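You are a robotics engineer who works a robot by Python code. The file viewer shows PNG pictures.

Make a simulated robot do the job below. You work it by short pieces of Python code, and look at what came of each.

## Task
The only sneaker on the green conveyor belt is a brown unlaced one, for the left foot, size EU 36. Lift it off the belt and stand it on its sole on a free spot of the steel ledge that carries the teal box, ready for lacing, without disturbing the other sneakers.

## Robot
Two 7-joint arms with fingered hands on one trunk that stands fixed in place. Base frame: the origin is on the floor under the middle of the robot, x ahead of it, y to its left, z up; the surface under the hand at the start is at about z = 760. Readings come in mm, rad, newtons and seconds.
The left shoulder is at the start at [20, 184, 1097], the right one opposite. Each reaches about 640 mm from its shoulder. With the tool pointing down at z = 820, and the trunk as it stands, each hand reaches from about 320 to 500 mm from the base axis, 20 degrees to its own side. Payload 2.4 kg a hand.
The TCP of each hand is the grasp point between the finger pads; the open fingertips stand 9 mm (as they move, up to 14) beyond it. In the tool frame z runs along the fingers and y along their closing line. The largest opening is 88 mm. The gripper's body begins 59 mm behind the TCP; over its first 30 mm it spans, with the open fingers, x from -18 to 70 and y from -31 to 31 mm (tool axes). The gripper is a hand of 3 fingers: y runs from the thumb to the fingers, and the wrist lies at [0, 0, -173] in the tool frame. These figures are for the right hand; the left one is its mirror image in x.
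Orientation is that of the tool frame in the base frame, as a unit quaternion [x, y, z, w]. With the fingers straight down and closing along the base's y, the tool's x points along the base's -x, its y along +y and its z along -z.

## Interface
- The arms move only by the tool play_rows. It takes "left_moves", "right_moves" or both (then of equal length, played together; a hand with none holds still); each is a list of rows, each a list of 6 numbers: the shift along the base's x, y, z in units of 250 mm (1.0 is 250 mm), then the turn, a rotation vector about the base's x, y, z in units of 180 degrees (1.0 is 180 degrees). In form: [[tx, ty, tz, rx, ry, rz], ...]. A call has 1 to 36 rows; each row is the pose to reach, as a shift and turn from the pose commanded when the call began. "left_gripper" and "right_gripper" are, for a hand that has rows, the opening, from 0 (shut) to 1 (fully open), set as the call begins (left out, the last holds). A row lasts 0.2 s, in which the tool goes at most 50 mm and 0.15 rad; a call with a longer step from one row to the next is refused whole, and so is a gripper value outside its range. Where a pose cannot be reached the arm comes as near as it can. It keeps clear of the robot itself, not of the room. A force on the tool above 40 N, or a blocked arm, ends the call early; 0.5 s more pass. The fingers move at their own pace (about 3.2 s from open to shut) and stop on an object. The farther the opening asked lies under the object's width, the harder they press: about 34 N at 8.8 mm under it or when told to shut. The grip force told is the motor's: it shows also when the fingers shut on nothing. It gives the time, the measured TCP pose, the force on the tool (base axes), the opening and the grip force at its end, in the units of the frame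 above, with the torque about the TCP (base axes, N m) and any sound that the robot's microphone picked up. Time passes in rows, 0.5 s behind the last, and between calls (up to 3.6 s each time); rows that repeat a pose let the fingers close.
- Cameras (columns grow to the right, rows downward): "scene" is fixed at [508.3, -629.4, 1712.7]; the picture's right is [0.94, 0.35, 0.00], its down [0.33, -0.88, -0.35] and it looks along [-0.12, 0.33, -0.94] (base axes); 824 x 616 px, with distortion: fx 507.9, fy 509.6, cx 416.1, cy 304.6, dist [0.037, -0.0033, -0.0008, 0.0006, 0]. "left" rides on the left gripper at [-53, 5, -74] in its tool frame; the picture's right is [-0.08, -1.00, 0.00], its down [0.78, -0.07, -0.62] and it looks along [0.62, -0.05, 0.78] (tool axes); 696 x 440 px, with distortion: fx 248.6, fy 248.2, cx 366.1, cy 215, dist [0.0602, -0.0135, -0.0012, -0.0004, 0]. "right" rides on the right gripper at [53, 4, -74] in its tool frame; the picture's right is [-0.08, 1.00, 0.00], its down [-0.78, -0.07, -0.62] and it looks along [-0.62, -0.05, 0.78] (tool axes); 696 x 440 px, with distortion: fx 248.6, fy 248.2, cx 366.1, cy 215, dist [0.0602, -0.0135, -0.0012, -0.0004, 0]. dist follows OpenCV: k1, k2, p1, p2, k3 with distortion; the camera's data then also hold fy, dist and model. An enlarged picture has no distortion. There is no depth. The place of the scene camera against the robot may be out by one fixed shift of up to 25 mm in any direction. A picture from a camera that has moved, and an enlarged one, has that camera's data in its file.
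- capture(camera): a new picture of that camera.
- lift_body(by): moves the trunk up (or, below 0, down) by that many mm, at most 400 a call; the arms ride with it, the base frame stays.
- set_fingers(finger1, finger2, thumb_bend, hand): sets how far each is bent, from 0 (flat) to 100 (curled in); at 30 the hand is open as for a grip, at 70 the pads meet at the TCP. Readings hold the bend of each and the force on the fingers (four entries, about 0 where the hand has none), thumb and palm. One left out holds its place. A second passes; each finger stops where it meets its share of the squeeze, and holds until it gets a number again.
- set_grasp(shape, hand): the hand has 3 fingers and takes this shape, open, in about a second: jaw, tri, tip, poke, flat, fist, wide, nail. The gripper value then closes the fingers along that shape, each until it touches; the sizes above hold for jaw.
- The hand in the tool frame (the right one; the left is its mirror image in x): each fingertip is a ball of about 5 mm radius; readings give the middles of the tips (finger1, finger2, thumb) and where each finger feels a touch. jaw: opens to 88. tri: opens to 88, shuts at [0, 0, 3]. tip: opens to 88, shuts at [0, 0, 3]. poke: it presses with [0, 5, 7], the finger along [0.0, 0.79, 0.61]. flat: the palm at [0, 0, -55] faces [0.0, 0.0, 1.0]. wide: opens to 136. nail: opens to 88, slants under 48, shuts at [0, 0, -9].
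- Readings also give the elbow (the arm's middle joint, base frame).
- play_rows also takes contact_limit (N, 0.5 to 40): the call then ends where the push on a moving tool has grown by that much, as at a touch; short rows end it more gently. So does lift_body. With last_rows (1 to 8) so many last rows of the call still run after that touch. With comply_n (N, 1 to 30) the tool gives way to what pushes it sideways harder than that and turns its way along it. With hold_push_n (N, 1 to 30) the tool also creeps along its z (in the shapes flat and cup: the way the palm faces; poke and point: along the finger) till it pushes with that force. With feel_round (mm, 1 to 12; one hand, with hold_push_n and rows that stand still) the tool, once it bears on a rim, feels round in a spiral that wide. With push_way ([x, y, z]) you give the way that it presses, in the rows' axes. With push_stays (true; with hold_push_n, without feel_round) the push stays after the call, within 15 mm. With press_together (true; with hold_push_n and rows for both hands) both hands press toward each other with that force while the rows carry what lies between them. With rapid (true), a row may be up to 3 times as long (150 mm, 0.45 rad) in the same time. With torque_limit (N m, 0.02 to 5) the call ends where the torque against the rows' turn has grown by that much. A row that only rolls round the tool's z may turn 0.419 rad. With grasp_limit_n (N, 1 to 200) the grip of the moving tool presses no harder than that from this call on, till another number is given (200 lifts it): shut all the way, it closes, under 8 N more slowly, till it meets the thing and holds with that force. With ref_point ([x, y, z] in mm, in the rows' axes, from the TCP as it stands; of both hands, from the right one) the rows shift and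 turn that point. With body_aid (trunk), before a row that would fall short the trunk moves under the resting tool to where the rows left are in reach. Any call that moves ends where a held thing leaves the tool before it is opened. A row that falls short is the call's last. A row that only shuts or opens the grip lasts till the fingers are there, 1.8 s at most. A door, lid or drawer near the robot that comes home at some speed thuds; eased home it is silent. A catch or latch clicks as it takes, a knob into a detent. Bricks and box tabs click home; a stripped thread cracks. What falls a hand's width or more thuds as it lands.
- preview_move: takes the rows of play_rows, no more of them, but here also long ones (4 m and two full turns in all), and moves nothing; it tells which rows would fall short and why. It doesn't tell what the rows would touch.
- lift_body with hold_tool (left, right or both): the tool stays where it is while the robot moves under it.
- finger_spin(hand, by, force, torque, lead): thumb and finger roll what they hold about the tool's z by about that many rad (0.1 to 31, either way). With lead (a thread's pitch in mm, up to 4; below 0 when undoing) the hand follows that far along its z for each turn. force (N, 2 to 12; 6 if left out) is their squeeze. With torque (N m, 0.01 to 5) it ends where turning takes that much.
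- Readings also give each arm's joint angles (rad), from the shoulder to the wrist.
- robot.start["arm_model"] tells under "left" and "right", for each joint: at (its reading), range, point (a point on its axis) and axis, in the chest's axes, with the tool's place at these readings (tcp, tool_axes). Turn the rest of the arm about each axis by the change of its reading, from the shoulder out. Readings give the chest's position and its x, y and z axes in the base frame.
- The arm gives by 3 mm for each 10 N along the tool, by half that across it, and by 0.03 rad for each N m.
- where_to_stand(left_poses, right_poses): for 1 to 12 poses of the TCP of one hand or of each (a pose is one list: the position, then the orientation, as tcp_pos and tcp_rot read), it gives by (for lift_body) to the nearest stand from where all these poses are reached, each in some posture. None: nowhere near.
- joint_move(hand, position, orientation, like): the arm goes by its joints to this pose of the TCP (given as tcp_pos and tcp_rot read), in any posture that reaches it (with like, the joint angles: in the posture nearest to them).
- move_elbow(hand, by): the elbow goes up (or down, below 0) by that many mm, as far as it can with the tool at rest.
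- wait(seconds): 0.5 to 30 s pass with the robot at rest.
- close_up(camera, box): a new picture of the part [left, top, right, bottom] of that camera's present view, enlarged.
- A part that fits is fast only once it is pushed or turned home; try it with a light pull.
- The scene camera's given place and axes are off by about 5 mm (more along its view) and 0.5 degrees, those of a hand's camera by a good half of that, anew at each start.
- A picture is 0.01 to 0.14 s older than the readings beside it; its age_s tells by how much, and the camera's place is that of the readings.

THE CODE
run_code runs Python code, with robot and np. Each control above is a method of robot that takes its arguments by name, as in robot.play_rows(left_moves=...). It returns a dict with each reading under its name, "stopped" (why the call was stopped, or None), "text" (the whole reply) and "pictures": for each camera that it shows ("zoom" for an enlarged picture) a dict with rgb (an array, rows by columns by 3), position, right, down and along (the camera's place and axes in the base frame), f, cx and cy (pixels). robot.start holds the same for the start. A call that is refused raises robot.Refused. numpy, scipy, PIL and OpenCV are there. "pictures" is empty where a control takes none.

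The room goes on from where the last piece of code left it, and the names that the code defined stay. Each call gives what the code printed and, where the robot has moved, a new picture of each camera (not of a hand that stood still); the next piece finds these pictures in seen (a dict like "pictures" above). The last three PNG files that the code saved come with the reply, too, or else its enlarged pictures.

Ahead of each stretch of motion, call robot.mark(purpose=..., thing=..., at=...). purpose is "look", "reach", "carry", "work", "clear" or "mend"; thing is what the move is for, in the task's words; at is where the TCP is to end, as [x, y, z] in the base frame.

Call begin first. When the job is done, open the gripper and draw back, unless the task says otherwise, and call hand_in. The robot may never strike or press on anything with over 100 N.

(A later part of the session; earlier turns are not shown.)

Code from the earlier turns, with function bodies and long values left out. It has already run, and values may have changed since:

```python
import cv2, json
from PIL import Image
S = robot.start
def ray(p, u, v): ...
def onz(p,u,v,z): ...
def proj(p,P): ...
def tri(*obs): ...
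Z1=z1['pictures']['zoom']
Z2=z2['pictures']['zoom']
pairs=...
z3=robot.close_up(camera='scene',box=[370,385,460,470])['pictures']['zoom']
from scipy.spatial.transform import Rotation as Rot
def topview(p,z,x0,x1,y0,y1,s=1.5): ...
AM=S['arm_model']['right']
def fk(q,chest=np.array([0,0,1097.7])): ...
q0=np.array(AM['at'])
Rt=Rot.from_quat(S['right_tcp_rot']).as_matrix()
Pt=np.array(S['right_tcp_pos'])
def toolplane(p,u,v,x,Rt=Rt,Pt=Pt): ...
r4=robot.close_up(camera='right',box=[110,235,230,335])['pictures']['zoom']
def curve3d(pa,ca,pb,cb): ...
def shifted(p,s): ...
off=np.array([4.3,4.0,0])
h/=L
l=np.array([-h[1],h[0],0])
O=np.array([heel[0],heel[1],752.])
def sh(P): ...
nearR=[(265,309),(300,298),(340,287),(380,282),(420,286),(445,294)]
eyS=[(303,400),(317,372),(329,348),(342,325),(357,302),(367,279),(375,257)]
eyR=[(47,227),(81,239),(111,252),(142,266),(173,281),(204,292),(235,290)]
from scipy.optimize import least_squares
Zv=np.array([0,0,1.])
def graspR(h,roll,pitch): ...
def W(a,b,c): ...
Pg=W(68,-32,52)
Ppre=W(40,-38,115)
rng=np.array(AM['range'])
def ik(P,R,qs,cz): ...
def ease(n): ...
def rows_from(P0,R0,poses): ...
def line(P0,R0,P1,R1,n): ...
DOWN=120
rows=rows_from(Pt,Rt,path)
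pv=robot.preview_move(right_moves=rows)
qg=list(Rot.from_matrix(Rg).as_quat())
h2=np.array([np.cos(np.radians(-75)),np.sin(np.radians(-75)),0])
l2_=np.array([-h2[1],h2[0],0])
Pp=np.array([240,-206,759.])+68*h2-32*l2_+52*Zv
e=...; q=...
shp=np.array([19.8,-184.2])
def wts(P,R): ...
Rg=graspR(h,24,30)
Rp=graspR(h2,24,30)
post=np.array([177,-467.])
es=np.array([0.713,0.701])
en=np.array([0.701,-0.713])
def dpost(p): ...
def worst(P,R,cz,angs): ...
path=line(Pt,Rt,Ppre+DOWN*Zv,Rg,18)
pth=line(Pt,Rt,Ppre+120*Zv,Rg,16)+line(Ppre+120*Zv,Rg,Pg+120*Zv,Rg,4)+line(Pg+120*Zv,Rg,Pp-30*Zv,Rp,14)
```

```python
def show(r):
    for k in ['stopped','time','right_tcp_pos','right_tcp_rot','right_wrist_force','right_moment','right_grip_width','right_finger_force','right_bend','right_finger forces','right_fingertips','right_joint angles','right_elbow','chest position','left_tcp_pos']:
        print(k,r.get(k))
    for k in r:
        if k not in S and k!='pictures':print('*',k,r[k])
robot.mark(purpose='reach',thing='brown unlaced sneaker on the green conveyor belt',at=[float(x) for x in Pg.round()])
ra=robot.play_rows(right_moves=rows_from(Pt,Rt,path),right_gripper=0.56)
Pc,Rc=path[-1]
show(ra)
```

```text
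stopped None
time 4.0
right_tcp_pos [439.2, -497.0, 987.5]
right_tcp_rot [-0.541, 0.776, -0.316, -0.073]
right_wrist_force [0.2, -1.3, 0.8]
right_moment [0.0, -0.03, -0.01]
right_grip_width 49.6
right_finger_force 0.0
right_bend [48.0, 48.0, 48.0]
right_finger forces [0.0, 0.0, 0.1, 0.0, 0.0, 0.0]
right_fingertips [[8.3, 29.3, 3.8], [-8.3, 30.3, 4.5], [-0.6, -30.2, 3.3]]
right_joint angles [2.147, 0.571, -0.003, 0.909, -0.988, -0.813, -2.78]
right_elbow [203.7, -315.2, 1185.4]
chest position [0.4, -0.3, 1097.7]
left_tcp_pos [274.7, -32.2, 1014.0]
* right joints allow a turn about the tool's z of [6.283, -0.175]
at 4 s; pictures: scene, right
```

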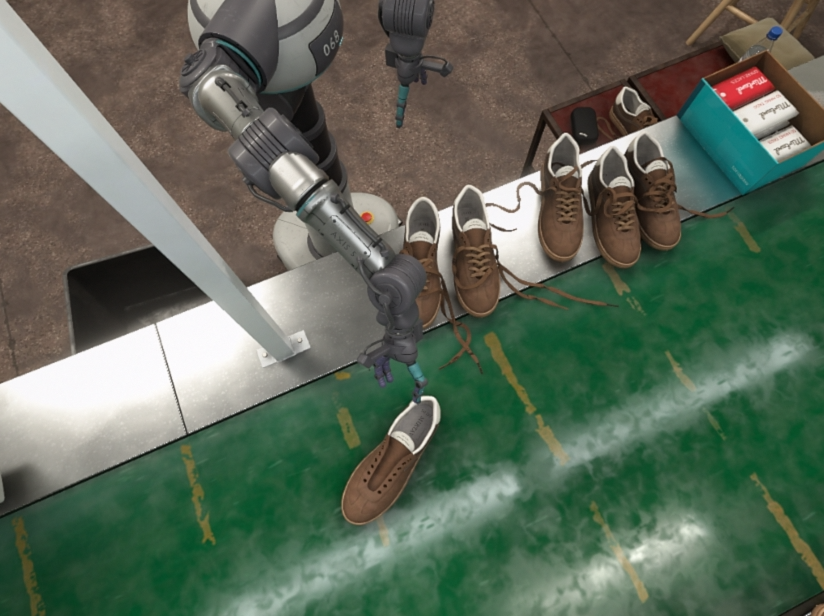

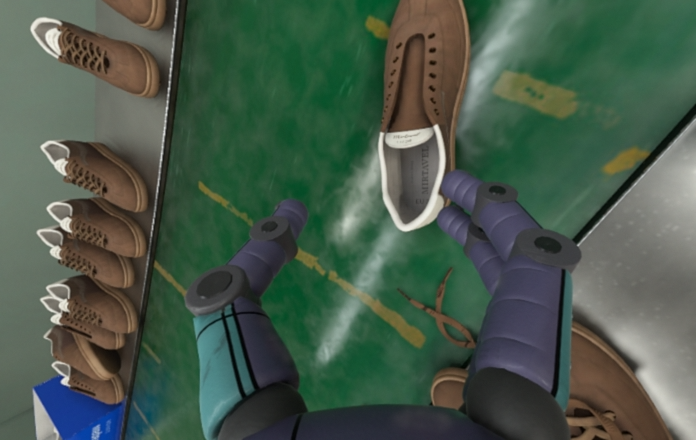

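```python
rB=seen['right']
b1=robot.close_up(camera='right',box=[310,100,530,240])['pictures']['zoom']
def overlay(p,pts,name):
    im=np.ascontiguousarray(p['rgb']).copy()
    for u,v in proj(p,pts):cv2.circle(im,(int(round(u)),int(round(v))),2,(255,0,0),-1)
    Image.fromarray(im).save(name)
rim=[W(93.4,-27.9,81.4),W(85.2,-29.8,77.9),W(75.4,-31.2,74.1),W(65.2,-31.4,71.4),W(54.2,-29.9,70.7),W(46.5,-28,71.6),W(86.5,25.8,79.1),W(65.4,27.8,71.7),W(50.7,27.1,71.2),W(0,0,86),W(75.7,-3,96.3)]
overlay(b1,rim,'b1.png')
b2=robot.close_up(camera='scene',box=[340,320,470,450])['pictures']['zoom']
Rm=Rot.from_quat(ra['right_tcp_rot']).as_matrix();Pm=np.array(ra['right_tcp_pos'])
overlay(shifted(b2,off),[Pm+Rm@np.array(t) for t in ra['right_fingertips']]+rim,'b2.png')
for n,uv,x in [('tdip',(269,229),6),('tpip',(215,285),7),('fdip',(497,190),14),('fpip',(546,243),15)]:print(n,toolplane(rB,*uv,x,Rm,Pm))
```

```text
tdip [  6.    -27.083 -16.857]
tpip [  7.    -32.878 -36.642]
fdip [ 14.     36.54  -16.425]
fpip [ 15.     37.117 -36.98 ]
at 4 s; pictures: b1.png, b2.png
```

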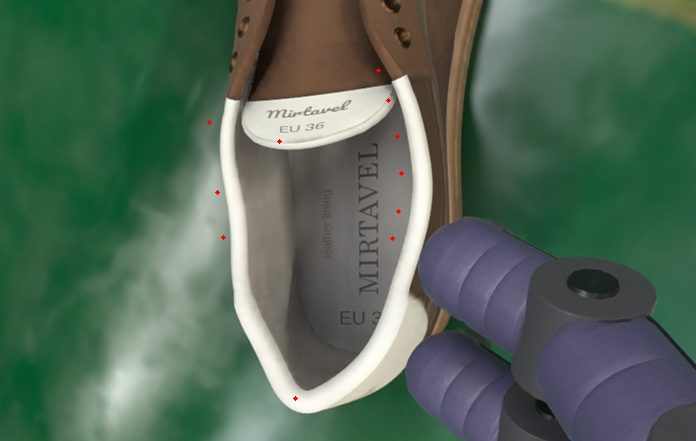

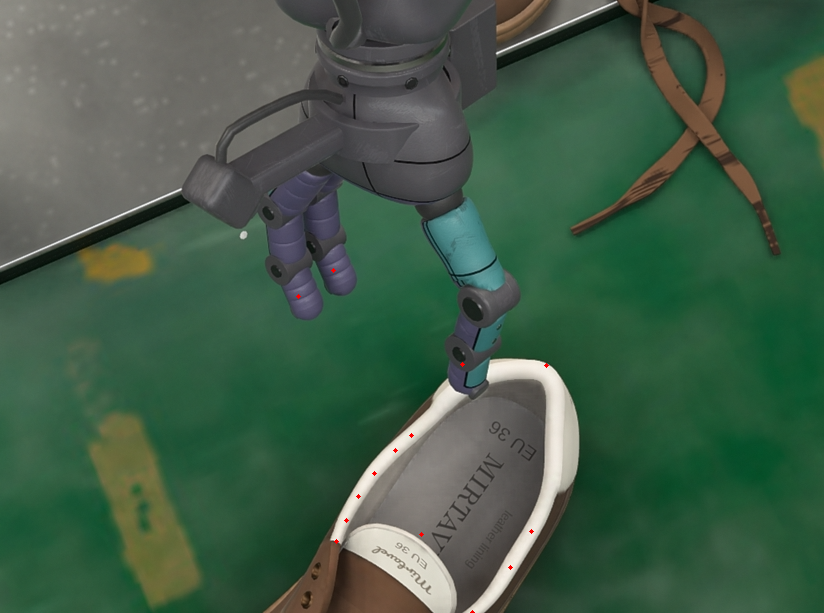

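```python
b3=robot.close_up(camera='right',box=[230,150,520,270])['pictures']['zoom']
overlay(b3,[Pm+Rm@np.array(t) for t in ra['right_fingertips']],'b3.png')
b4=robot.close_up(camera='right',box=[350,0,660,190])['pictures']['zoom']
Image.fromarray(b4['rgb']).save('b4.png')
b5=robot.close_up(camera='right',box=[360,240,520,360])['pictures']['zoom']
Image.fromarray(b5['rgb']).save('b5.png')
print(tri((z3,223,359),(b1,400,77)),tri((r4,264,309),(b1,400,77)))
print(tri((z3,396,494),(b1,232,99)))
print(tri((z3,547,97),(b1,301,402)))
```

```text
(array([ 432.4, -553.1,  814.8]), [2.2, 2.2]) (array([ 430.9, -546.8,  837. ]), [0.1, 0.1])
(array([ 482.3, -566.9,  821. ]), [3.4, 3.4])
(array([ 482.8, -469.9,  839.5]), [3.8, 3.8])
at 4 s; pictures: b3.png, b4.png, b5.png
```

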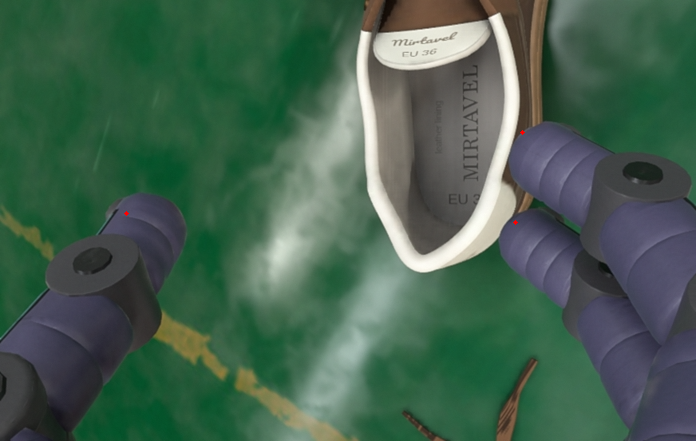

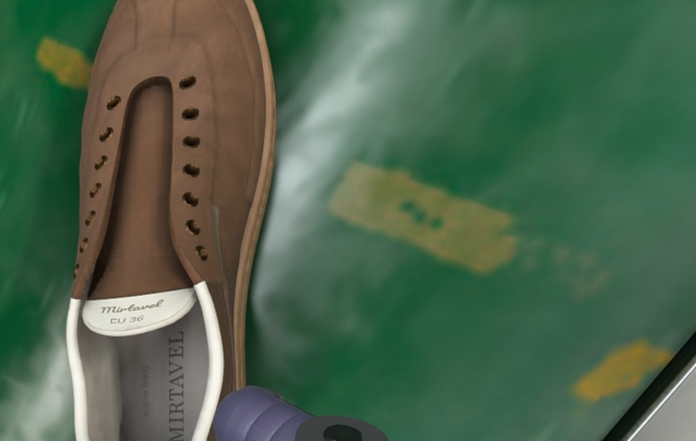

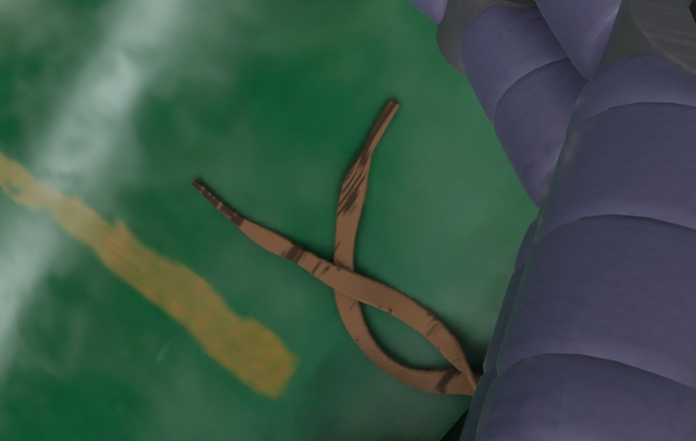

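```python
def corr(p,x):
    q=dict(p);A=np.array([p['right'],p['down'],p['along']]).T
    q['position']=np.array(p['position'])+A@x[:3]
    B=A@Rot.from_rotvec(x[3:6]).as_matrix();q['right'],q['down'],q['along']=B.T;return q
def isscene(p):return abs(p['position'][2]-1712.7)<1
obs={k:list(v) for k,v in pairs.items() if k not in('toe','eyeL0','colR','colL')}
obs['colL']=[(z3,223,359),(r4,264,309),(b1,400,77)]
obs['colR']=[(z3,396,494),(b1,232,99)]
obs['heel']=[(z3,547,97),(b1,301,402)]
obs['lace1'].append((b5,393,101));obs['lace2'].append((b5,195,182));obs['spot'].append((b4,622,372))
obs['y1'].append((b4,352,163));obs['y2'].append((b4,329,210))
eyB=[(188,82),(191,113),(192,141),(191,170),(191,199),(193,227),(201,253)]
for i in range(7):obs['eye%d'%i]=[(Z1,*eyS[i]),(r4,*eyR[i]),(b4,*eyB[i])]
def bundle(obs):
    names=list(obs);X0=np.array([tri(*obs[n])[0] for n in names])
    def f(x):
        res=[x[:3]/12,x[3:6]/0.009,x[6:9]/3,x[9:12]/0.005]
        for i,n in enumerate(names):
            for p,u,v in obs[n]:
                s=isscene(p);pc=corr(p,x[:6] if s else x[6:12])
                res.append((proj(pc,x[12+3*i:15+3*i])[0]-(u,v))/p['f']/(0.001 if s else 0.003))
        return np.concatenate(res)
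    s=least_squares(f,np.r_[np.zeros(12),X0.ravel()],loss='soft_l1',x_scale=np.r_[[1]*3,[.001]*3,[1]*3,[.001]*3,np.ones(X0.size)])
    return s.x[:6],s.x[6:12],dict(zip(names,s.x[12:].reshape(-1,3))),np.sqrt(np.mean(s.fun**2))
xs,xr,X,rms=bundle(obs);print(xs,xr,rms)
for n in X:print(n,X[n].round(1),sh(X[n]))
nearB=[(402,85),(412,120),(420,155),(423,190),(418,230),(406,268),(395,305),(375,345),(340,378)]
for P,e in curve3d(corr(r4,xr),nearR,corr(b1,xr),nearB):print(P,sh(P),e)
```

```text
[ 5.603 -3.34  -3.321  0.003 -0.004  0.001] [-1.647 -2.327 -0.239  0.001  0.003  0.002] 0.36329372829915124
bolt2 [ 197.2 -439.1  767. ] [  39.6 -287.    15. ]
bolt1 [ 146.3 -489.2  766.8] [ 100.2 -324.8   14.8]
pc1 [ 194.8 -417.2  763.1] [  18.8 -294.4   11.1]
pc2 [ 222.2 -444.8  762.1] [  39.3 -261.3   10.1]
spot [ 300.3 -471.9  753.3] [  47.4 -179.     1.3]
lace1 [ 470.4 -395.3  754.1] [-66.8 -31.6   2.1]
lace2 [ 550.  -374.2  752.4] [-105.9   40.9    0.4]
y1 [ 367.5 -591.7  751.5] [148.2 -85.8  -0.5]
y2 [ 381.3 -576.9  750.9] [130.6 -75.7  -1.1]
s1colL [ 332.7 -201.7  842.4] [-222.9 -210.6   90.4]
s1colR [ 384.1 -185.7  842.6] [-250.5 -164.4   90.6]
colL [ 431.7 -550.5  832.5] [ 93.2 -33.   80.5]
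colR [ 480.8 -564.4  831.4] [95.2 18.  79.4]
heel [ 482.5 -468.9  842.8] [ 1.9 -2.6 90.8]
eye0 [ 419.1 -631.9  806.9] [175.3 -26.2  54.9]
eye1 [ 420.7 -618.4  811.1] [161.7 -27.8  59.1]
eye2 [ 422.6 -606.6  815.3] [149.8 -28.7  63.3]
eye3 [ 425.2 -595.   819.4] [137.9 -28.9  67.4]
eye4 [ 427.7 -583.4  823.6] [126.  -29.1  71.6]
eye5 [ 429.1 -572.1  827. ] [114.8 -30.4  75. ]
eye6 [ 428.8 -561.8  827.2] [104.8 -33.1  75.2]
[ 431.  -548.6  833.3] [ 91.5 -34.1  81.3] 0.7
[ 432.1 -542.   829. ] [ 84.8 -34.5  77. ] 0.0
[ 433.  -532.3  825.1] [ 75.2 -35.9  73.1] 0.1
[ 434.9 -521.8  822.8] [ 64.5 -36.5  70.8] 0.0
[ 438.8 -511.3  822.3] [ 53.4 -35.2  70.3] 0.1
[ 442.3 -504.7  823.2] [ 46.1 -33.3  71.2] 0.0
at 4 s; pictures: none, as the robot has not moved
```

```python
Pg=W(68,-37,52)
robot.mark(purpose='reach',thing='brown unlaced sneaker on the green conveyor belt',at=[float(x) for x in Pg.round()])
rb=robot.lift_body(by=-120)
show(rb)
```

```text
stopped None
time 6.0
right_tcp_pos [439.5, -497.5, 867.1]
right_tcp_rot [-0.541, 0.776, -0.316, -0.073]
right_wrist_force [0.3, 0.0, 0.7]
right_moment [0.0, -0.02, -0.01]
right_grip_width 49.6
right_finger_force 0.0
right_bend [48.0, 48.0, 48.0]
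right_finger forces [0.1, 0.1, 0.1, 0.0, 0.0, 0.1]
right_fingertips [[8.3, 29.3, 3.8], [-8.3, 30.3, 4.5], [-0.6, -30.2, 3.3]]
right_joint angles [2.145, 0.572, 0.002, 0.906, -0.991, -0.817, -2.78]
right_elbow [201.8, -313.2, 1065.1]
chest position [0.4, -0.3, 977.6]
left_tcp_pos [273.6, -32.0, 894.5]
at 6 s; pictures: scene, right, left
```

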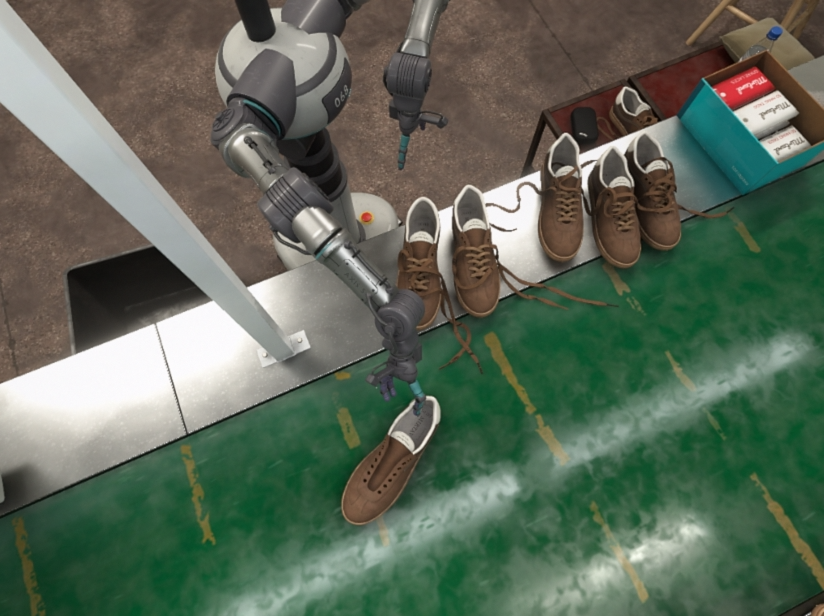

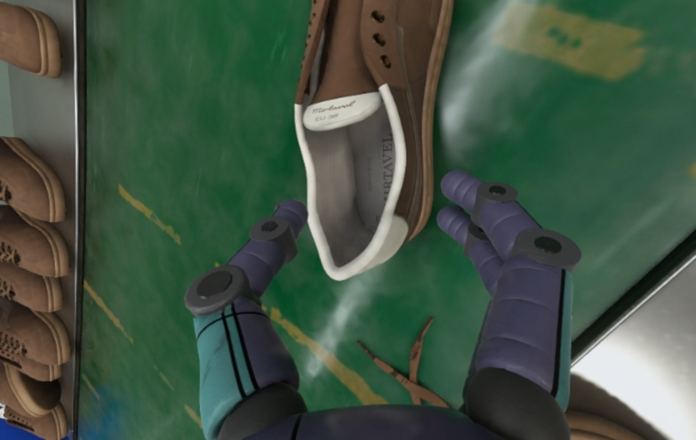

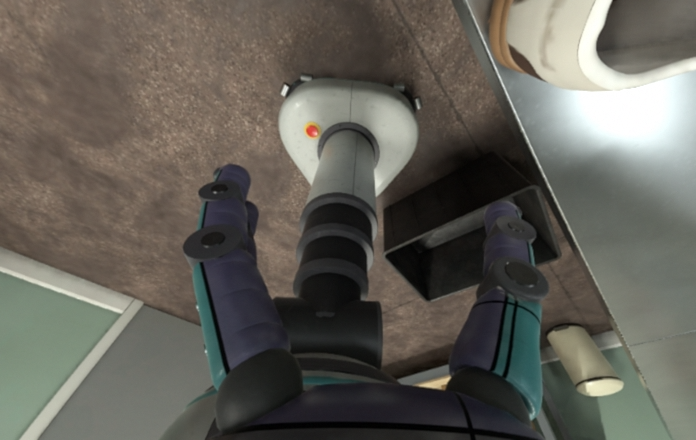

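```python
Pc=Pc-120*Zv
c1=robot.close_up(camera='right',box=[200,70,540,290])['pictures']['zoom']
rim2=[X['colL'],X['colR'],X['heel'],W(84.8,-34.5,77),W(75.2,-35.9,73.1),W(64.5,-36.5,70.8),W(53.4,-35.2,70.3),W(46.1,-33.3,71.2)]
overlay(corr(c1,xr),rim2,'c1.png')
for n,t in dict(thumb=[0,-30,3],tdip=[0,-30,-17],tpip=[0,-33,-37],f1=[8,30,4],f2=[-8,30,4],palm1=[-18,-31,-59],palm2=[-18,0,-57],palm3=[18,-31,-59],cam=[70,0,-59]).items():print(n,sh(Pc+Rg@t),'->',sh(Pg+Rg@t))
print(robot.preview_move(right_moves=rows_from(Pc,Rc,line(Pc,Rc,Pg,Rg,8)))['text'])
```

```text
thumb [ 41.5  -9.5 124.8] -> [69.5 -8.5 61.8]
tdip [ 31.5 -16.6 140.7] -> [ 59.5 -15.6  77.7]
tpip [ 21.5 -20.9 157.7] -> [ 49.5 -19.9  94.7]
f1 [ 48.9 -65.6 103.3] -> [ 76.9 -64.6  40.3]
f2 [ 35.1 -62.4  96. ] -> [ 63.1 -61.4  33. ]
palm1 [ -5.1 -26.8 166.1] -> [ 22.9 -25.8 103.1]
palm2 [ -4.1 -54.4 151.9] -> [ 23.9 -53.4  88.9]
palm3 [ 26.1 -34.1 182.5] -> [ 54.1 -33.1 119.5]
cam [ 71.1 -73.  193.7] -> [ 99.1 -72.  130.7]
every row is in reach
right fingertips at the last pose, as now bent (base frame): [[404.0, -527.0, 793.0], [411.0, -514.0, 785.0], [460.0, -533.0, 814.0]]
at 6 s; pictures: scene, c1.png
```

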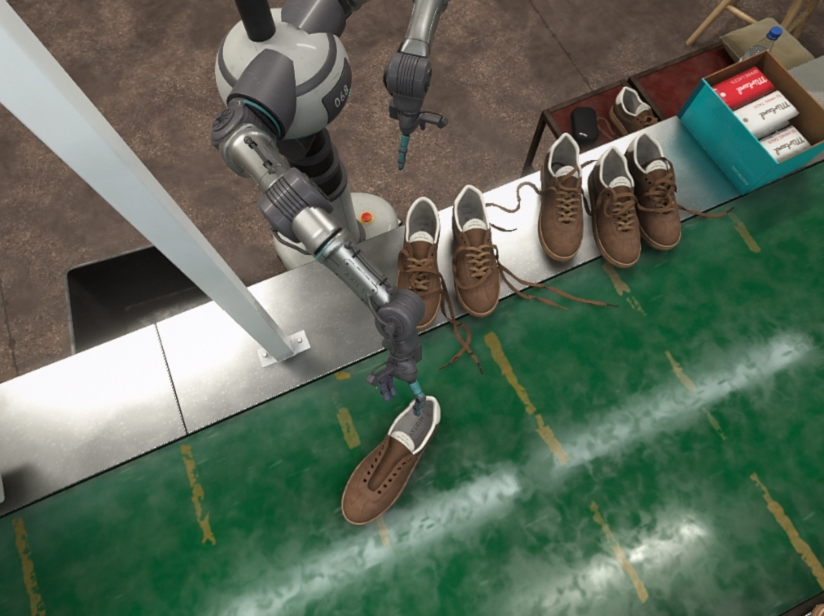

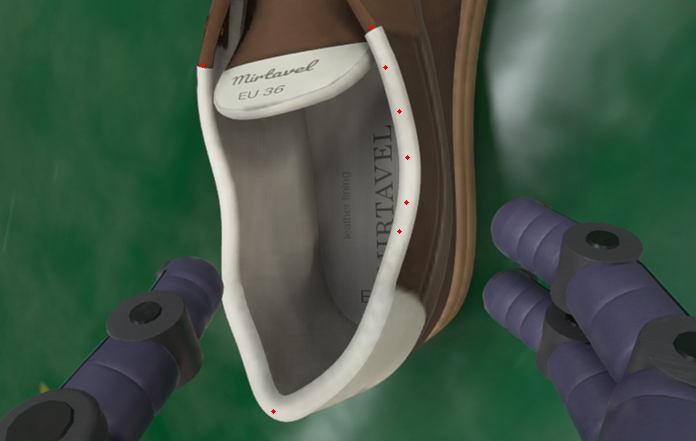

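```python
Pg=W(71,-37,50)
robot.mark(purpose='reach',thing='brown unlaced sneaker on the green conveyor belt',at=[float(x) for x in Pg.round()])
rcx=robot.play_rows(right_moves=rows_from(Pc,Rc,line(Pc,Rc,Pg,Rg,8)),contact_limit=4)
show(rcx);print(sh(rcx['right_tcp_pos']))
if rcx['stopped'] is None:Pc=Pg.copy()
```

```text
stopped None
time 9.3
right_tcp_pos [432.8, -527.2, 802.3]
right_tcp_rot [-0.541, 0.776, -0.316, -0.073]
right_wrist_force [-0.2, -0.4, -0.1]
right_moment [0.01, 0.02, -0.01]
right_grip_width 49.6
right_finger_force 0.1
right_bend [48.0, 48.0, 48.0]
right_finger forces [0.1, 0.1, 0.1, 0.0, 0.0, 0.1]
right_fingertips [[8.3, 29.3, 3.8], [-8.3, 30.3, 4.5], [-0.6, -30.2, 3.3]]
right_joint angles [1.895, 0.642, 0.061, 0.74, -0.955, -0.702, -2.829]
right_elbow [211.7, -328.8, 1017.0]
chest position [0.4, -0.4, 977.6]
left_tcp_pos [273.6, -32.1, 894.0]
* right joints allow a turn about the tool's z of [6.283, -0.175]
[ 70.2 -37.3  50.3]
at 9 s; pictures: scene, right
```

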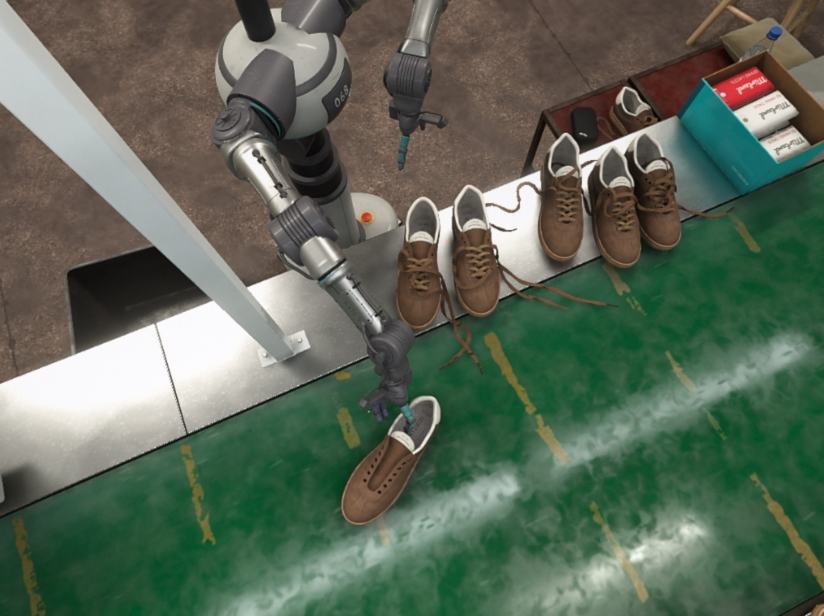

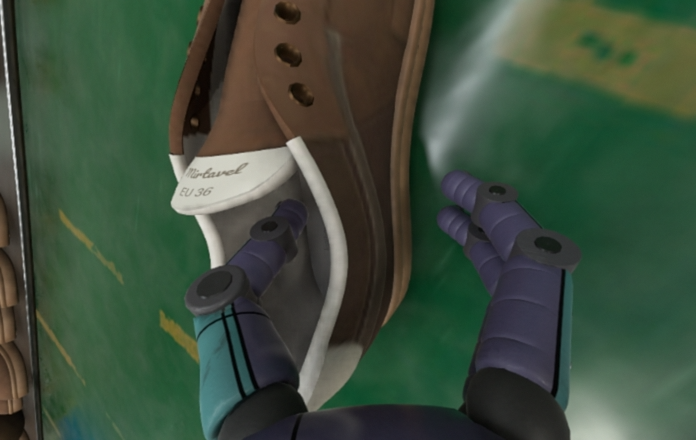

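```python
rD=seen['right'];sD=seen['scene']
d1=robot.close_up(camera='right',box=[130,0,450,230])['pictures']['zoom']
rd=robot.play_rows(right_moves=[[0]*6]*2,right_gripper=0.0)
show(rd)
```

```text
stopped None
time 12.4
right_tcp_pos [432.5, -528.2, 801.8]
right_tcp_rot [-0.541, 0.776, -0.315, -0.075]
right_wrist_force [-1.1, -0.3, -0.4]
right_moment [0.06, 0.1, -0.05]
right_grip_width 4.2
right_finger_force 34.2
right_bend [71.0, 71.0, 68.0]
right_finger forces [17.2, 14.1, 0.1, 0.0, 29.2, 0.1]
right_fingertips [[8.4, 4.2, 2.0], [-8.3, 4.9, 3.4], [0.2, -4.7, 0.5]]
right_joint angles [1.894, 0.642, 0.063, 0.737, -0.953, -0.709, -2.831]
right_elbow [211.7, -328.8, 1017.0]
chest position [0.4, -0.5, 977.6]
left_tcp_pos [273.6, -32.2, 894.0]
* left_mean force [0.09, -0.03, -0.04]
* right_mean force [-0.14, -0.09, 0.14]
* right_touch [[6.6, 1.7, 3.9], [-8.2, 3.4, 4.2], [0.2, -2.9, 0.0]]
* right joints allow a turn about the tool's z of [6.283, -0.175]
at 12 s; pictures: scene, right, 061_zoom.png
```

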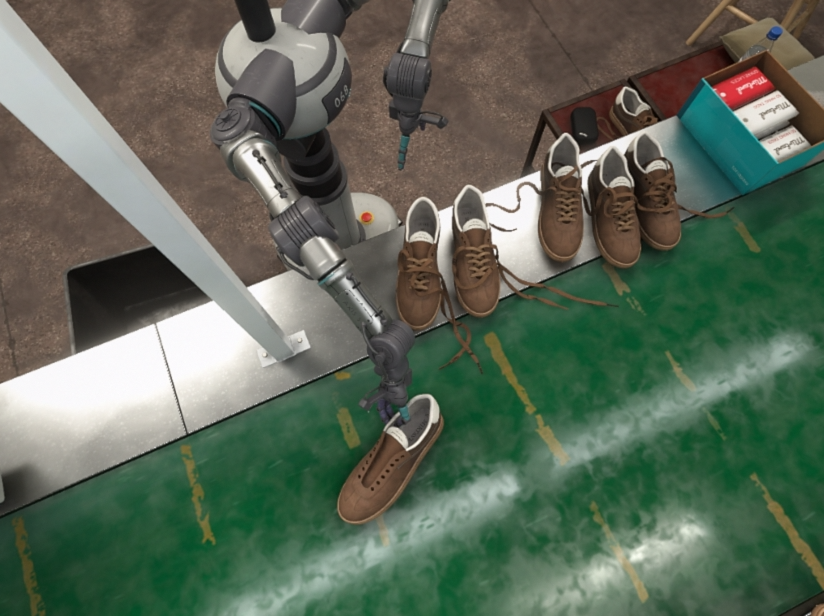

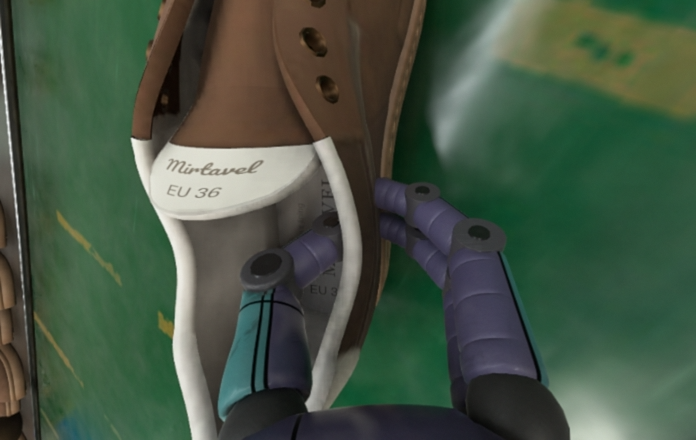

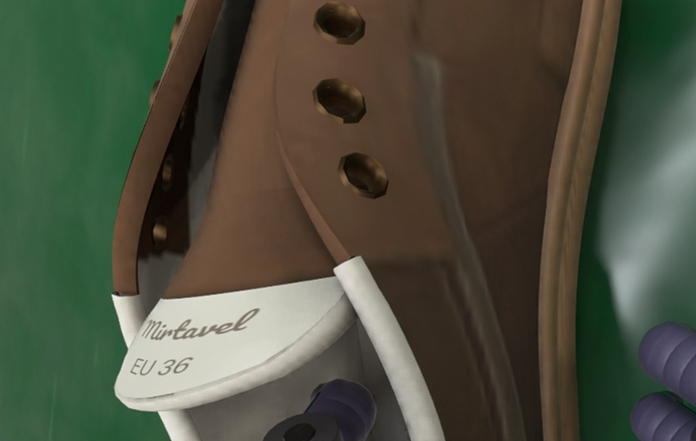

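```python
rE=seen['right']
e1=robot.close_up(camera='scene',box=[310,370,480,540])['pictures']['zoom']
robot.mark(purpose='carry',thing='brown unlaced sneaker',at=[float(x) for x in (Pc+120*Zv).round()])
re=robot.lift_body(by=120)
show(re)
f1=robot.close_up(camera='scene',box=[300,350,490,540])['pictures']['zoom']
```

```text
stopped None
time 14.5
right_tcp_pos [433.9, -527.3, 921.6]
right_tcp_rot [-0.54, 0.776, -0.316, -0.075]
right_wrist_force [-0.4, 0.0, -2.8]
right_moment [0.14, 0.05, 0.01]
right_grip_width 4.2
right_finger_force 34.2
right_bend [71.0, 71.0, 68.0]
right_finger forces [14.6, 16.4, 0.1, 0.0, 28.9, 0.1]
right_fingertips [[8.4, 4.2, 2.0], [-7.4, 3.8, 2.5], [0.2, -4.7, 0.5]]
right_joint angles [1.892, 0.646, 0.073, 0.733, -0.963, -0.709, -2.831]
right_elbow [214.2, -327.5, 1130.8]
chest position [0.3, -1.0, 1097.3]
left_tcp_pos [274.1, -31.8, 1014.7]
* right_touch [[7.2, 1.2, 2.5], [-7.5, 2.1, 3.8], [0.2, -2.4, -1.0]]
at 14 s; pictures: scene, right, left, 064_zoom.png, 066_zoom.png
```

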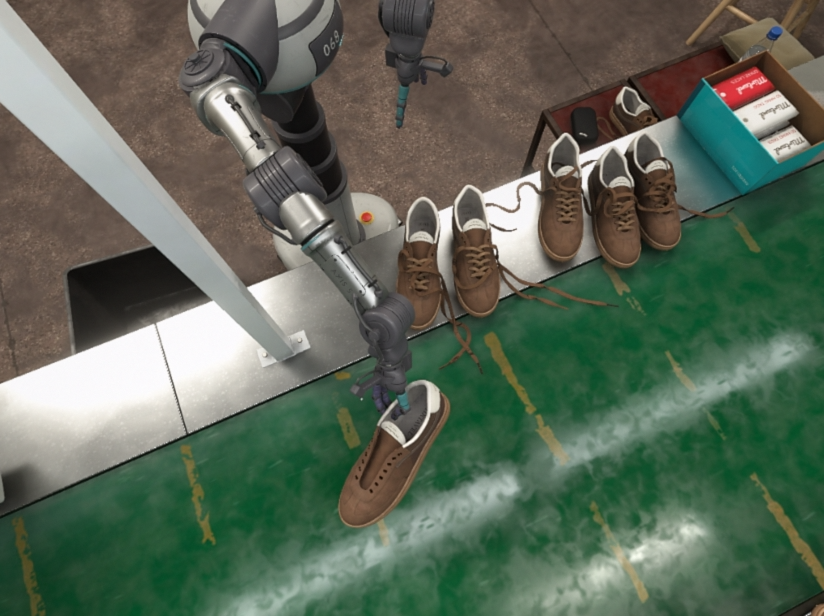

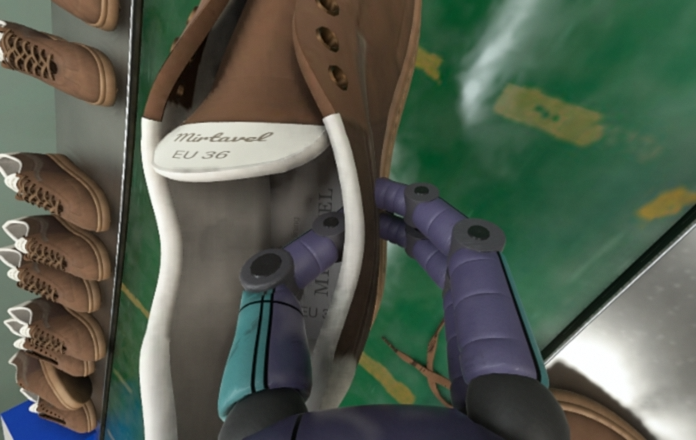

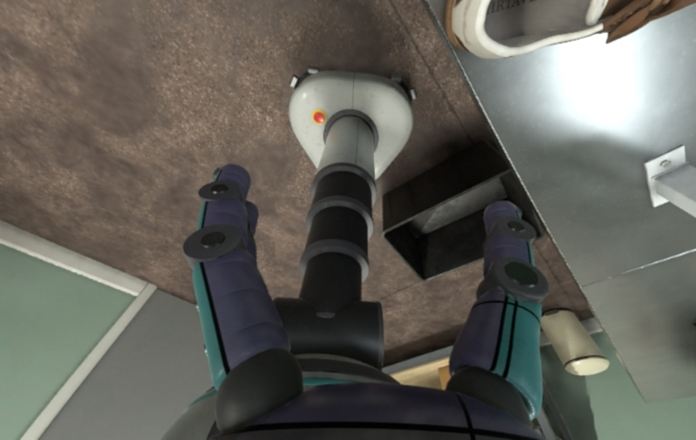

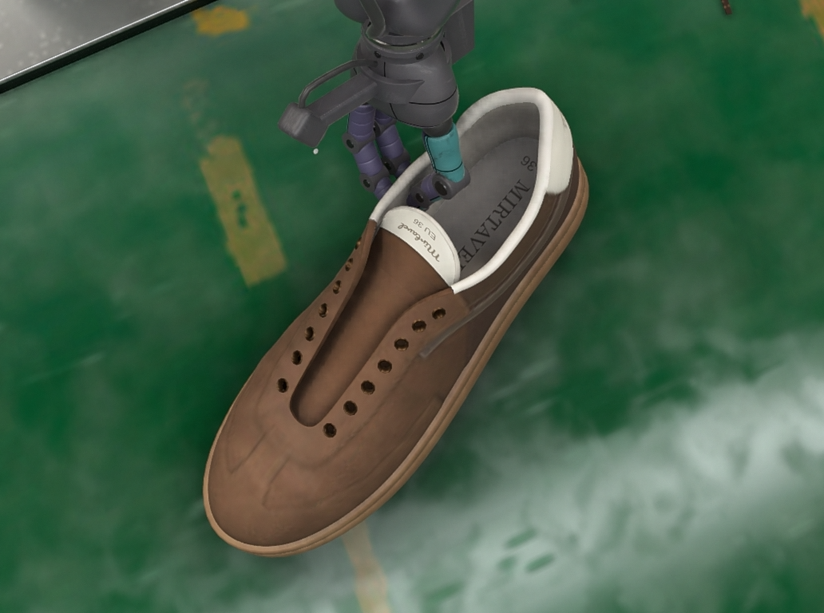

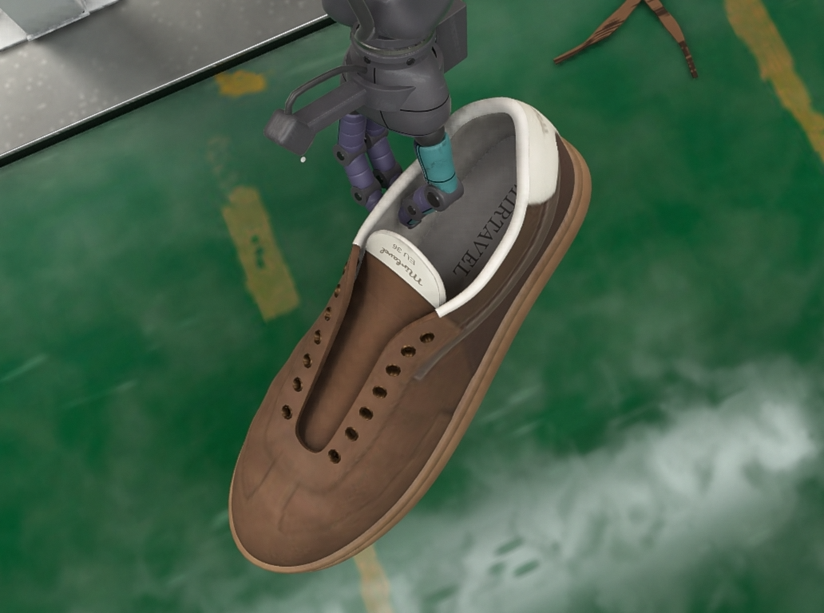

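```python
Pc=Pc+120*Zv
rF=seen['right']
# shoe frame: origin on the sole under the heel tip
O2=W(0,-4.5,0);A2=np.stack([h,l,Zv],1)
M={k:A2.T@(X[k]-O2) for k in X if k.startswith(('col','heel','eye'))}
def fitpose(ob,R0,t0):
    def f(x):
        R=Rot.from_rotvec(x[3:]).as_matrix()@R0;res=[]
        for n,p,u,v in ob:
            s=isscene(p);pc=corr(p,xs if s else xr)
            res.append((proj(pc,t0+x[:3]+R@M[n])[0]-(u,v))/p['f']/(0.001 if s else 0.012))
        return np.concatenate(res)
    s=least_squares(f,np.zeros(6),x_scale=[1,1,1,.01,.01,.01])
    R=Rot.from_rotvec(s.x[3:]).as_matrix()@R0
    print('yaw,pitch,roll',Rot.from_matrix(R).as_euler('ZYX',degrees=True).round(1),'origin',(t0+s.x[:3]).round(1),'rms',np.sqrt(np.mean(s.fun**2)).round(2))
    return R,t0+s.x[:3]
fitpose([('colL',rD,294,139),('colR',rD,175,154),('eye6',rD,301,94),('eye5',rD,289,56),('eye4',rD,288,13),('colL',z3,223,359),('colR',z3,396,494),('heel',z3,547,97),('eye0',Z1,303,400)],A2,O2)
fitpose([('colL',rE,321,140),('colR',rE,140,139),('eye6',rE,327,89),('eye5',rE,314,41),('colL',e1,374,220),('colR',e1,454,291),('heel',e1,538,94),('eye0',e1,283,385),('eye1',e1,297,358)],A2,O2)
Rs,ts=fitpose([('colL',rF,332,115),('colR',rF,150,119),('eye6',rF,339,76),('eye5',rF,330,40),('colL',f1,357,245),('colR',f1,439,313),('heel',f1,514,103),('eye0',f1,287,412),('eye1',f1,297,384),('eye2',f1,307,360)],A2,O2+120*Zv)
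outl=np.array([A2.T@(onz(corr(Z1,xs),*uv,775)-O2) for uv in [(262,557),(228,530),(218,490),(228,435),(250,385),(285,335),(325,297),(355,272),(462,125),(480,103),(520,94),(570,125),(577,175),(560,225),(520,290),(490,345),(460,405),(420,470),(370,520),(310,553)]])
print(outl.round());sole=outl*[1,1,0]
print((sole@Rs.T+ts).round())
g=robot.capture(camera='right');print(g['text']);Image.fromarray(g['pictures']['right']['rgb']).save('g.png')
overlay(corr(f1,xs),outl@Rs.T+ts,'f1.png')
```

```text
yaw,pitch,roll [-103.6   -0.2    0.8] origin [ 482.3 -467.   752.1] rms 0.25
yaw,pitch,roll [-107.5   -0.6   12.5] origin [ 493.2 -472.4  761.9] rms 0.43
yaw,pitch,roll [-104.6    7.9   17.9] origin [ 498.7 -466.9  892.9] rms 0.94
[[243.   0.  23.]
 [243. -20.  23.]
 [231. -34.  23.]
 [209. -45.  23.]
 [185. -50.  23.]
 [157. -49.  23.]
 [132. -44.  23.]
 [114. -38.  23.]
 [ 25. -35.  23.]
 [ 11. -34.  23.]
 [ -5. -20.  23.]
 [ -6.  10.  23.]
 [ 13.  27.  23.]
 [ 39.  33.  23.]
 [ 76.  34.  23.]
 [105.  36.  23.]
 [136.  39.  23.]
 [171.  40.  23.]
 [202.  33.  23.]
 [229.  18.  23.]]
[[ 438. -700.  860.]
 [ 420. -694.  853.]
 [ 410. -679.  851.]
 [ 406. -655.  850.]
 [ 407. -630.  852.]
 [ 415. -604.  856.]
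 [ 426. -581.  861.]
 [ 435. -565.  866.]
 [ 460. -481.  879.]
 [ 465. -468.  881.]
 [ 482. -457.  888.]
 [ 509. -464.  897.]
 [ 520. -487.  899.]
 [ 519. -513.  898.]
 [ 510. -549.  893.]
 [ 505. -578.  889.]
 [ 501. -608.  886.]
 [ 492. -642.  882.]
 [ 478. -670.  875.]
 [ 458. -692.  867.]]
taken
at 14 s; pictures: g.png, f1.png
```

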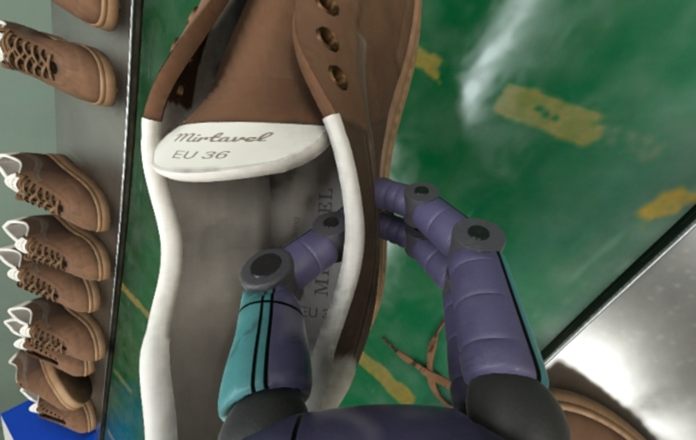

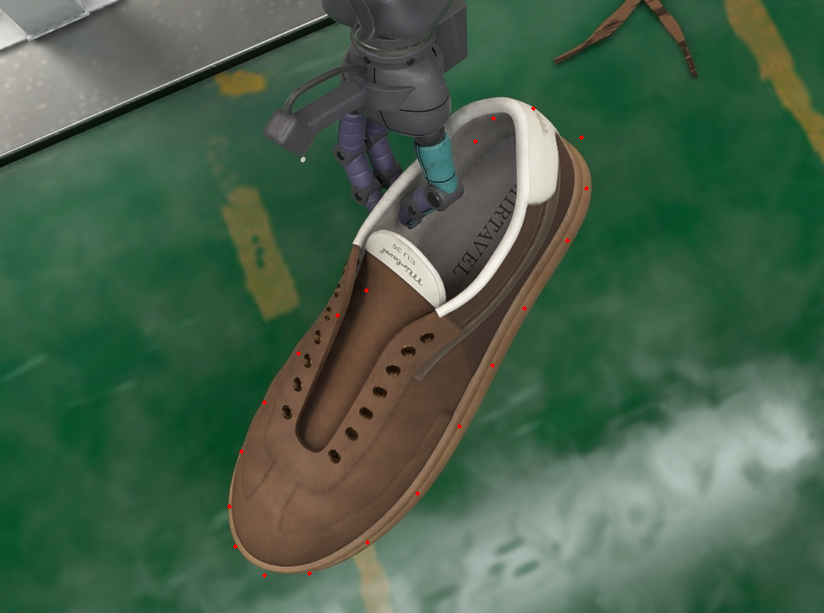

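```python
Z2c=corr(Z2,xs)
for n,uv in dict(a=(50,318),b=(478,150),c=(130,608),d=(822,314)).items():
    P=onz(Z2c,*uv,760);print(n,P.round(),(P[:2]@en).round(1))
Rt2=Rot.from_euler('z',-73,degrees=True).as_matrix();tt=np.array([229,-209,760.])
fp=sole@Rt2.T+tt;print('n range',(fp[:,:2]@en).min(),(fp[:,:2]@en).max())
overlay(Z2c,fp,'plan.png')
D=Rt2@Rs.T;Rp=D@Rc;Pp=tt+D@(Pc-ts);print(Pp,Rp[:,2],np.degrees(Rot.from_matrix(D).magnitude()))
def bez(P0,P1,P2,R0,R1,n):
    rv=Rot.from_matrix(R1@R0.T).as_rotvec();out=[]
    for t in ease(n):
        s=1-(1-t)**2
        out.append(((1-t)**2*P0+2*t*(1-t)*P1+t*t*P2,Rot.from_rotvec(s*rv).as_matrix()@R0))
    return out
path=bez(Pc,np.r_[Pp[:2],Pc[2]],Pp+35*Zv,Rc,Rp,22)
q=np.array(re['right_joint angles'])
for P,R in path:
    q,e=ik(P,R,q,1097.5);pts=fk(q)[2];print(P.round(),q.round(2),round(e,1),pts[3].round(),round(min(dpost(pts[3]+(pts[5]-pts[3])*t) for t in np.linspace(0,1,9))))
print(robot.preview_move(right_moves=rows_from(Pc,Rc,path+[(Pp,Rp)]))['text'])
```

```text
a [  48. -372.  760.] 299.1
b [ 297. -128.  760.] 299.5
c [ 200. -547.  760.] 530.1
d [ 586. -169.  760.] 531.5
n range 296.4814585660443 525.4748695964482
[ 217.405 -286.772  812.208] [ 0.293 -0.535 -0.793] 38.08729968643219
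[ 431. -526.  922.] [ 1.91  0.65  0.06  0.77 -0.98 -0.69 -2.82] 0.0 [ 209. -327. 1138.] 112
[ 424. -518.  922.] [ 1.99  0.63 -0.01  0.91 -1.03 -0.64 -2.74] 0.0 [ 206. -326. 1153.] 112
[ 414. -507.  922.] [ 2.09  0.6  -0.11  1.09 -1.09 -0.58 -2.64] 0.0 [ 203. -321. 1172.] 115
[ 400. -491.  922.] [ 2.17  0.53 -0.22  1.28 -1.16 -0.49 -2.52] 0.0 [ 202. -311. 1192.] 124
[ 383. -473.  921.] [ 2.24  0.43 -0.32  1.47 -1.24 -0.39 -2.38] 0.0 [ 203. -292. 1211.] 138
[ 365. -452.  920.] [ 2.26  0.28 -0.44  1.66 -1.34 -0.25 -2.19] 0.0 [ 210. -261. 1224.] 156
[ 345. -430.  918.] [ 2.34  0.29 -0.39  1.84 -1.76 -0.32 -1.84] 0.0 [ 199. -262. 1239.] 156
[ 325. -408.  916.] [ 2.42  0.32 -0.33  2.   -1.98 -0.44 -1.69] 0.0 [ 187. -268. 1249.] 158
[ 306. -386.  912.] [ 2.46  0.34 -0.28  2.14 -2.11 -0.55 -1.6 ] 0.0 [ 180. -270. 1256.] 163
[ 288. -365.  908.] [ 2.48  0.34 -0.24  2.27 -2.2  -0.64 -1.53] 0.0 [ 177. -270. 1258.] 167
[ 271. -347.  903.] [ 2.47  0.34 -0.19  2.37 -2.25 -0.73 -1.46] 0.0 [ 179. -268. 1258.] 169
[ 257. -331.  898.] [ 2.44  0.33 -0.14  2.45 -2.29 -0.81 -1.4 ] 0.0 [ 184. -265. 1254.] 172
[ 245. -318.  891.] [ 2.4   0.32 -0.09  2.51 -2.32 -0.88 -1.35] 0.0 [ 192. -262. 1247.] 176
[ 236. -307.  885.] [ 2.34  0.3  -0.05  2.51 -2.32 -0.92 -1.32] 6.9 [ 202. -256. 1238.] 183
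[ 229. -299.  878.] [ 2.28  0.28 -0.01  2.51 -2.32 -0.95 -1.28] 11.2 [ 212. -250. 1227.] 190
[ 224. -294.  871.] [ 2.22  0.26  0.02  2.51 -2.33 -0.98 -1.25] 12.9 [ 219. -245. 1218.] 196
[ 221. -290.  864.] [ 2.18  0.25  0.03  2.51 -2.34 -1.01 -1.22] 12.8 [ 225. -242. 1209.] 201
[ 219. -288.  859.] [ 2.14  0.24  0.04  2.51 -2.36 -1.03 -1.19] 11.5 [ 229. -241. 1202.] 204
[ 218. -287.  854.] [ 2.12  0.24  0.05  2.51 -2.37 -1.05 -1.16] 9.8 [ 232. -240. 1196.] 205
[ 217. -287.  850.] [ 2.1   0.24  0.05  2.51 -2.38 -1.06 -1.15] 8.1 [ 234. -240. 1192.] 206
[ 217. -287.  848.] [ 2.09  0.24  0.05  2.51 -2.39 -1.07 -1.14] 6.9 [ 235. -240. 1190.] 206
[ 217. -287.  847.] [ 2.08  0.24  0.05  2.51 -2.4  -1.07 -1.14] 6.5 [ 236. -239. 1189.] 206
right hand would fall short: row 14, 15, 16, 17, 18, 19, 20, 21, 22 (row 14: joint 4 at its end (1 is at the shoulder); short by 16.0 mm and 0.035 rad; another posture of the arm reaches the last pose; with body_aid the robot looks for a place from which the rows are in reach)
right fingertips at the last pose, as now bent (base frame): [[216.0, -295.0, 816.0], [212.0, -283.0, 806.0], [222.0, -285.0, 812.0]]
at 14 s; pictures: scene, plan.png
```

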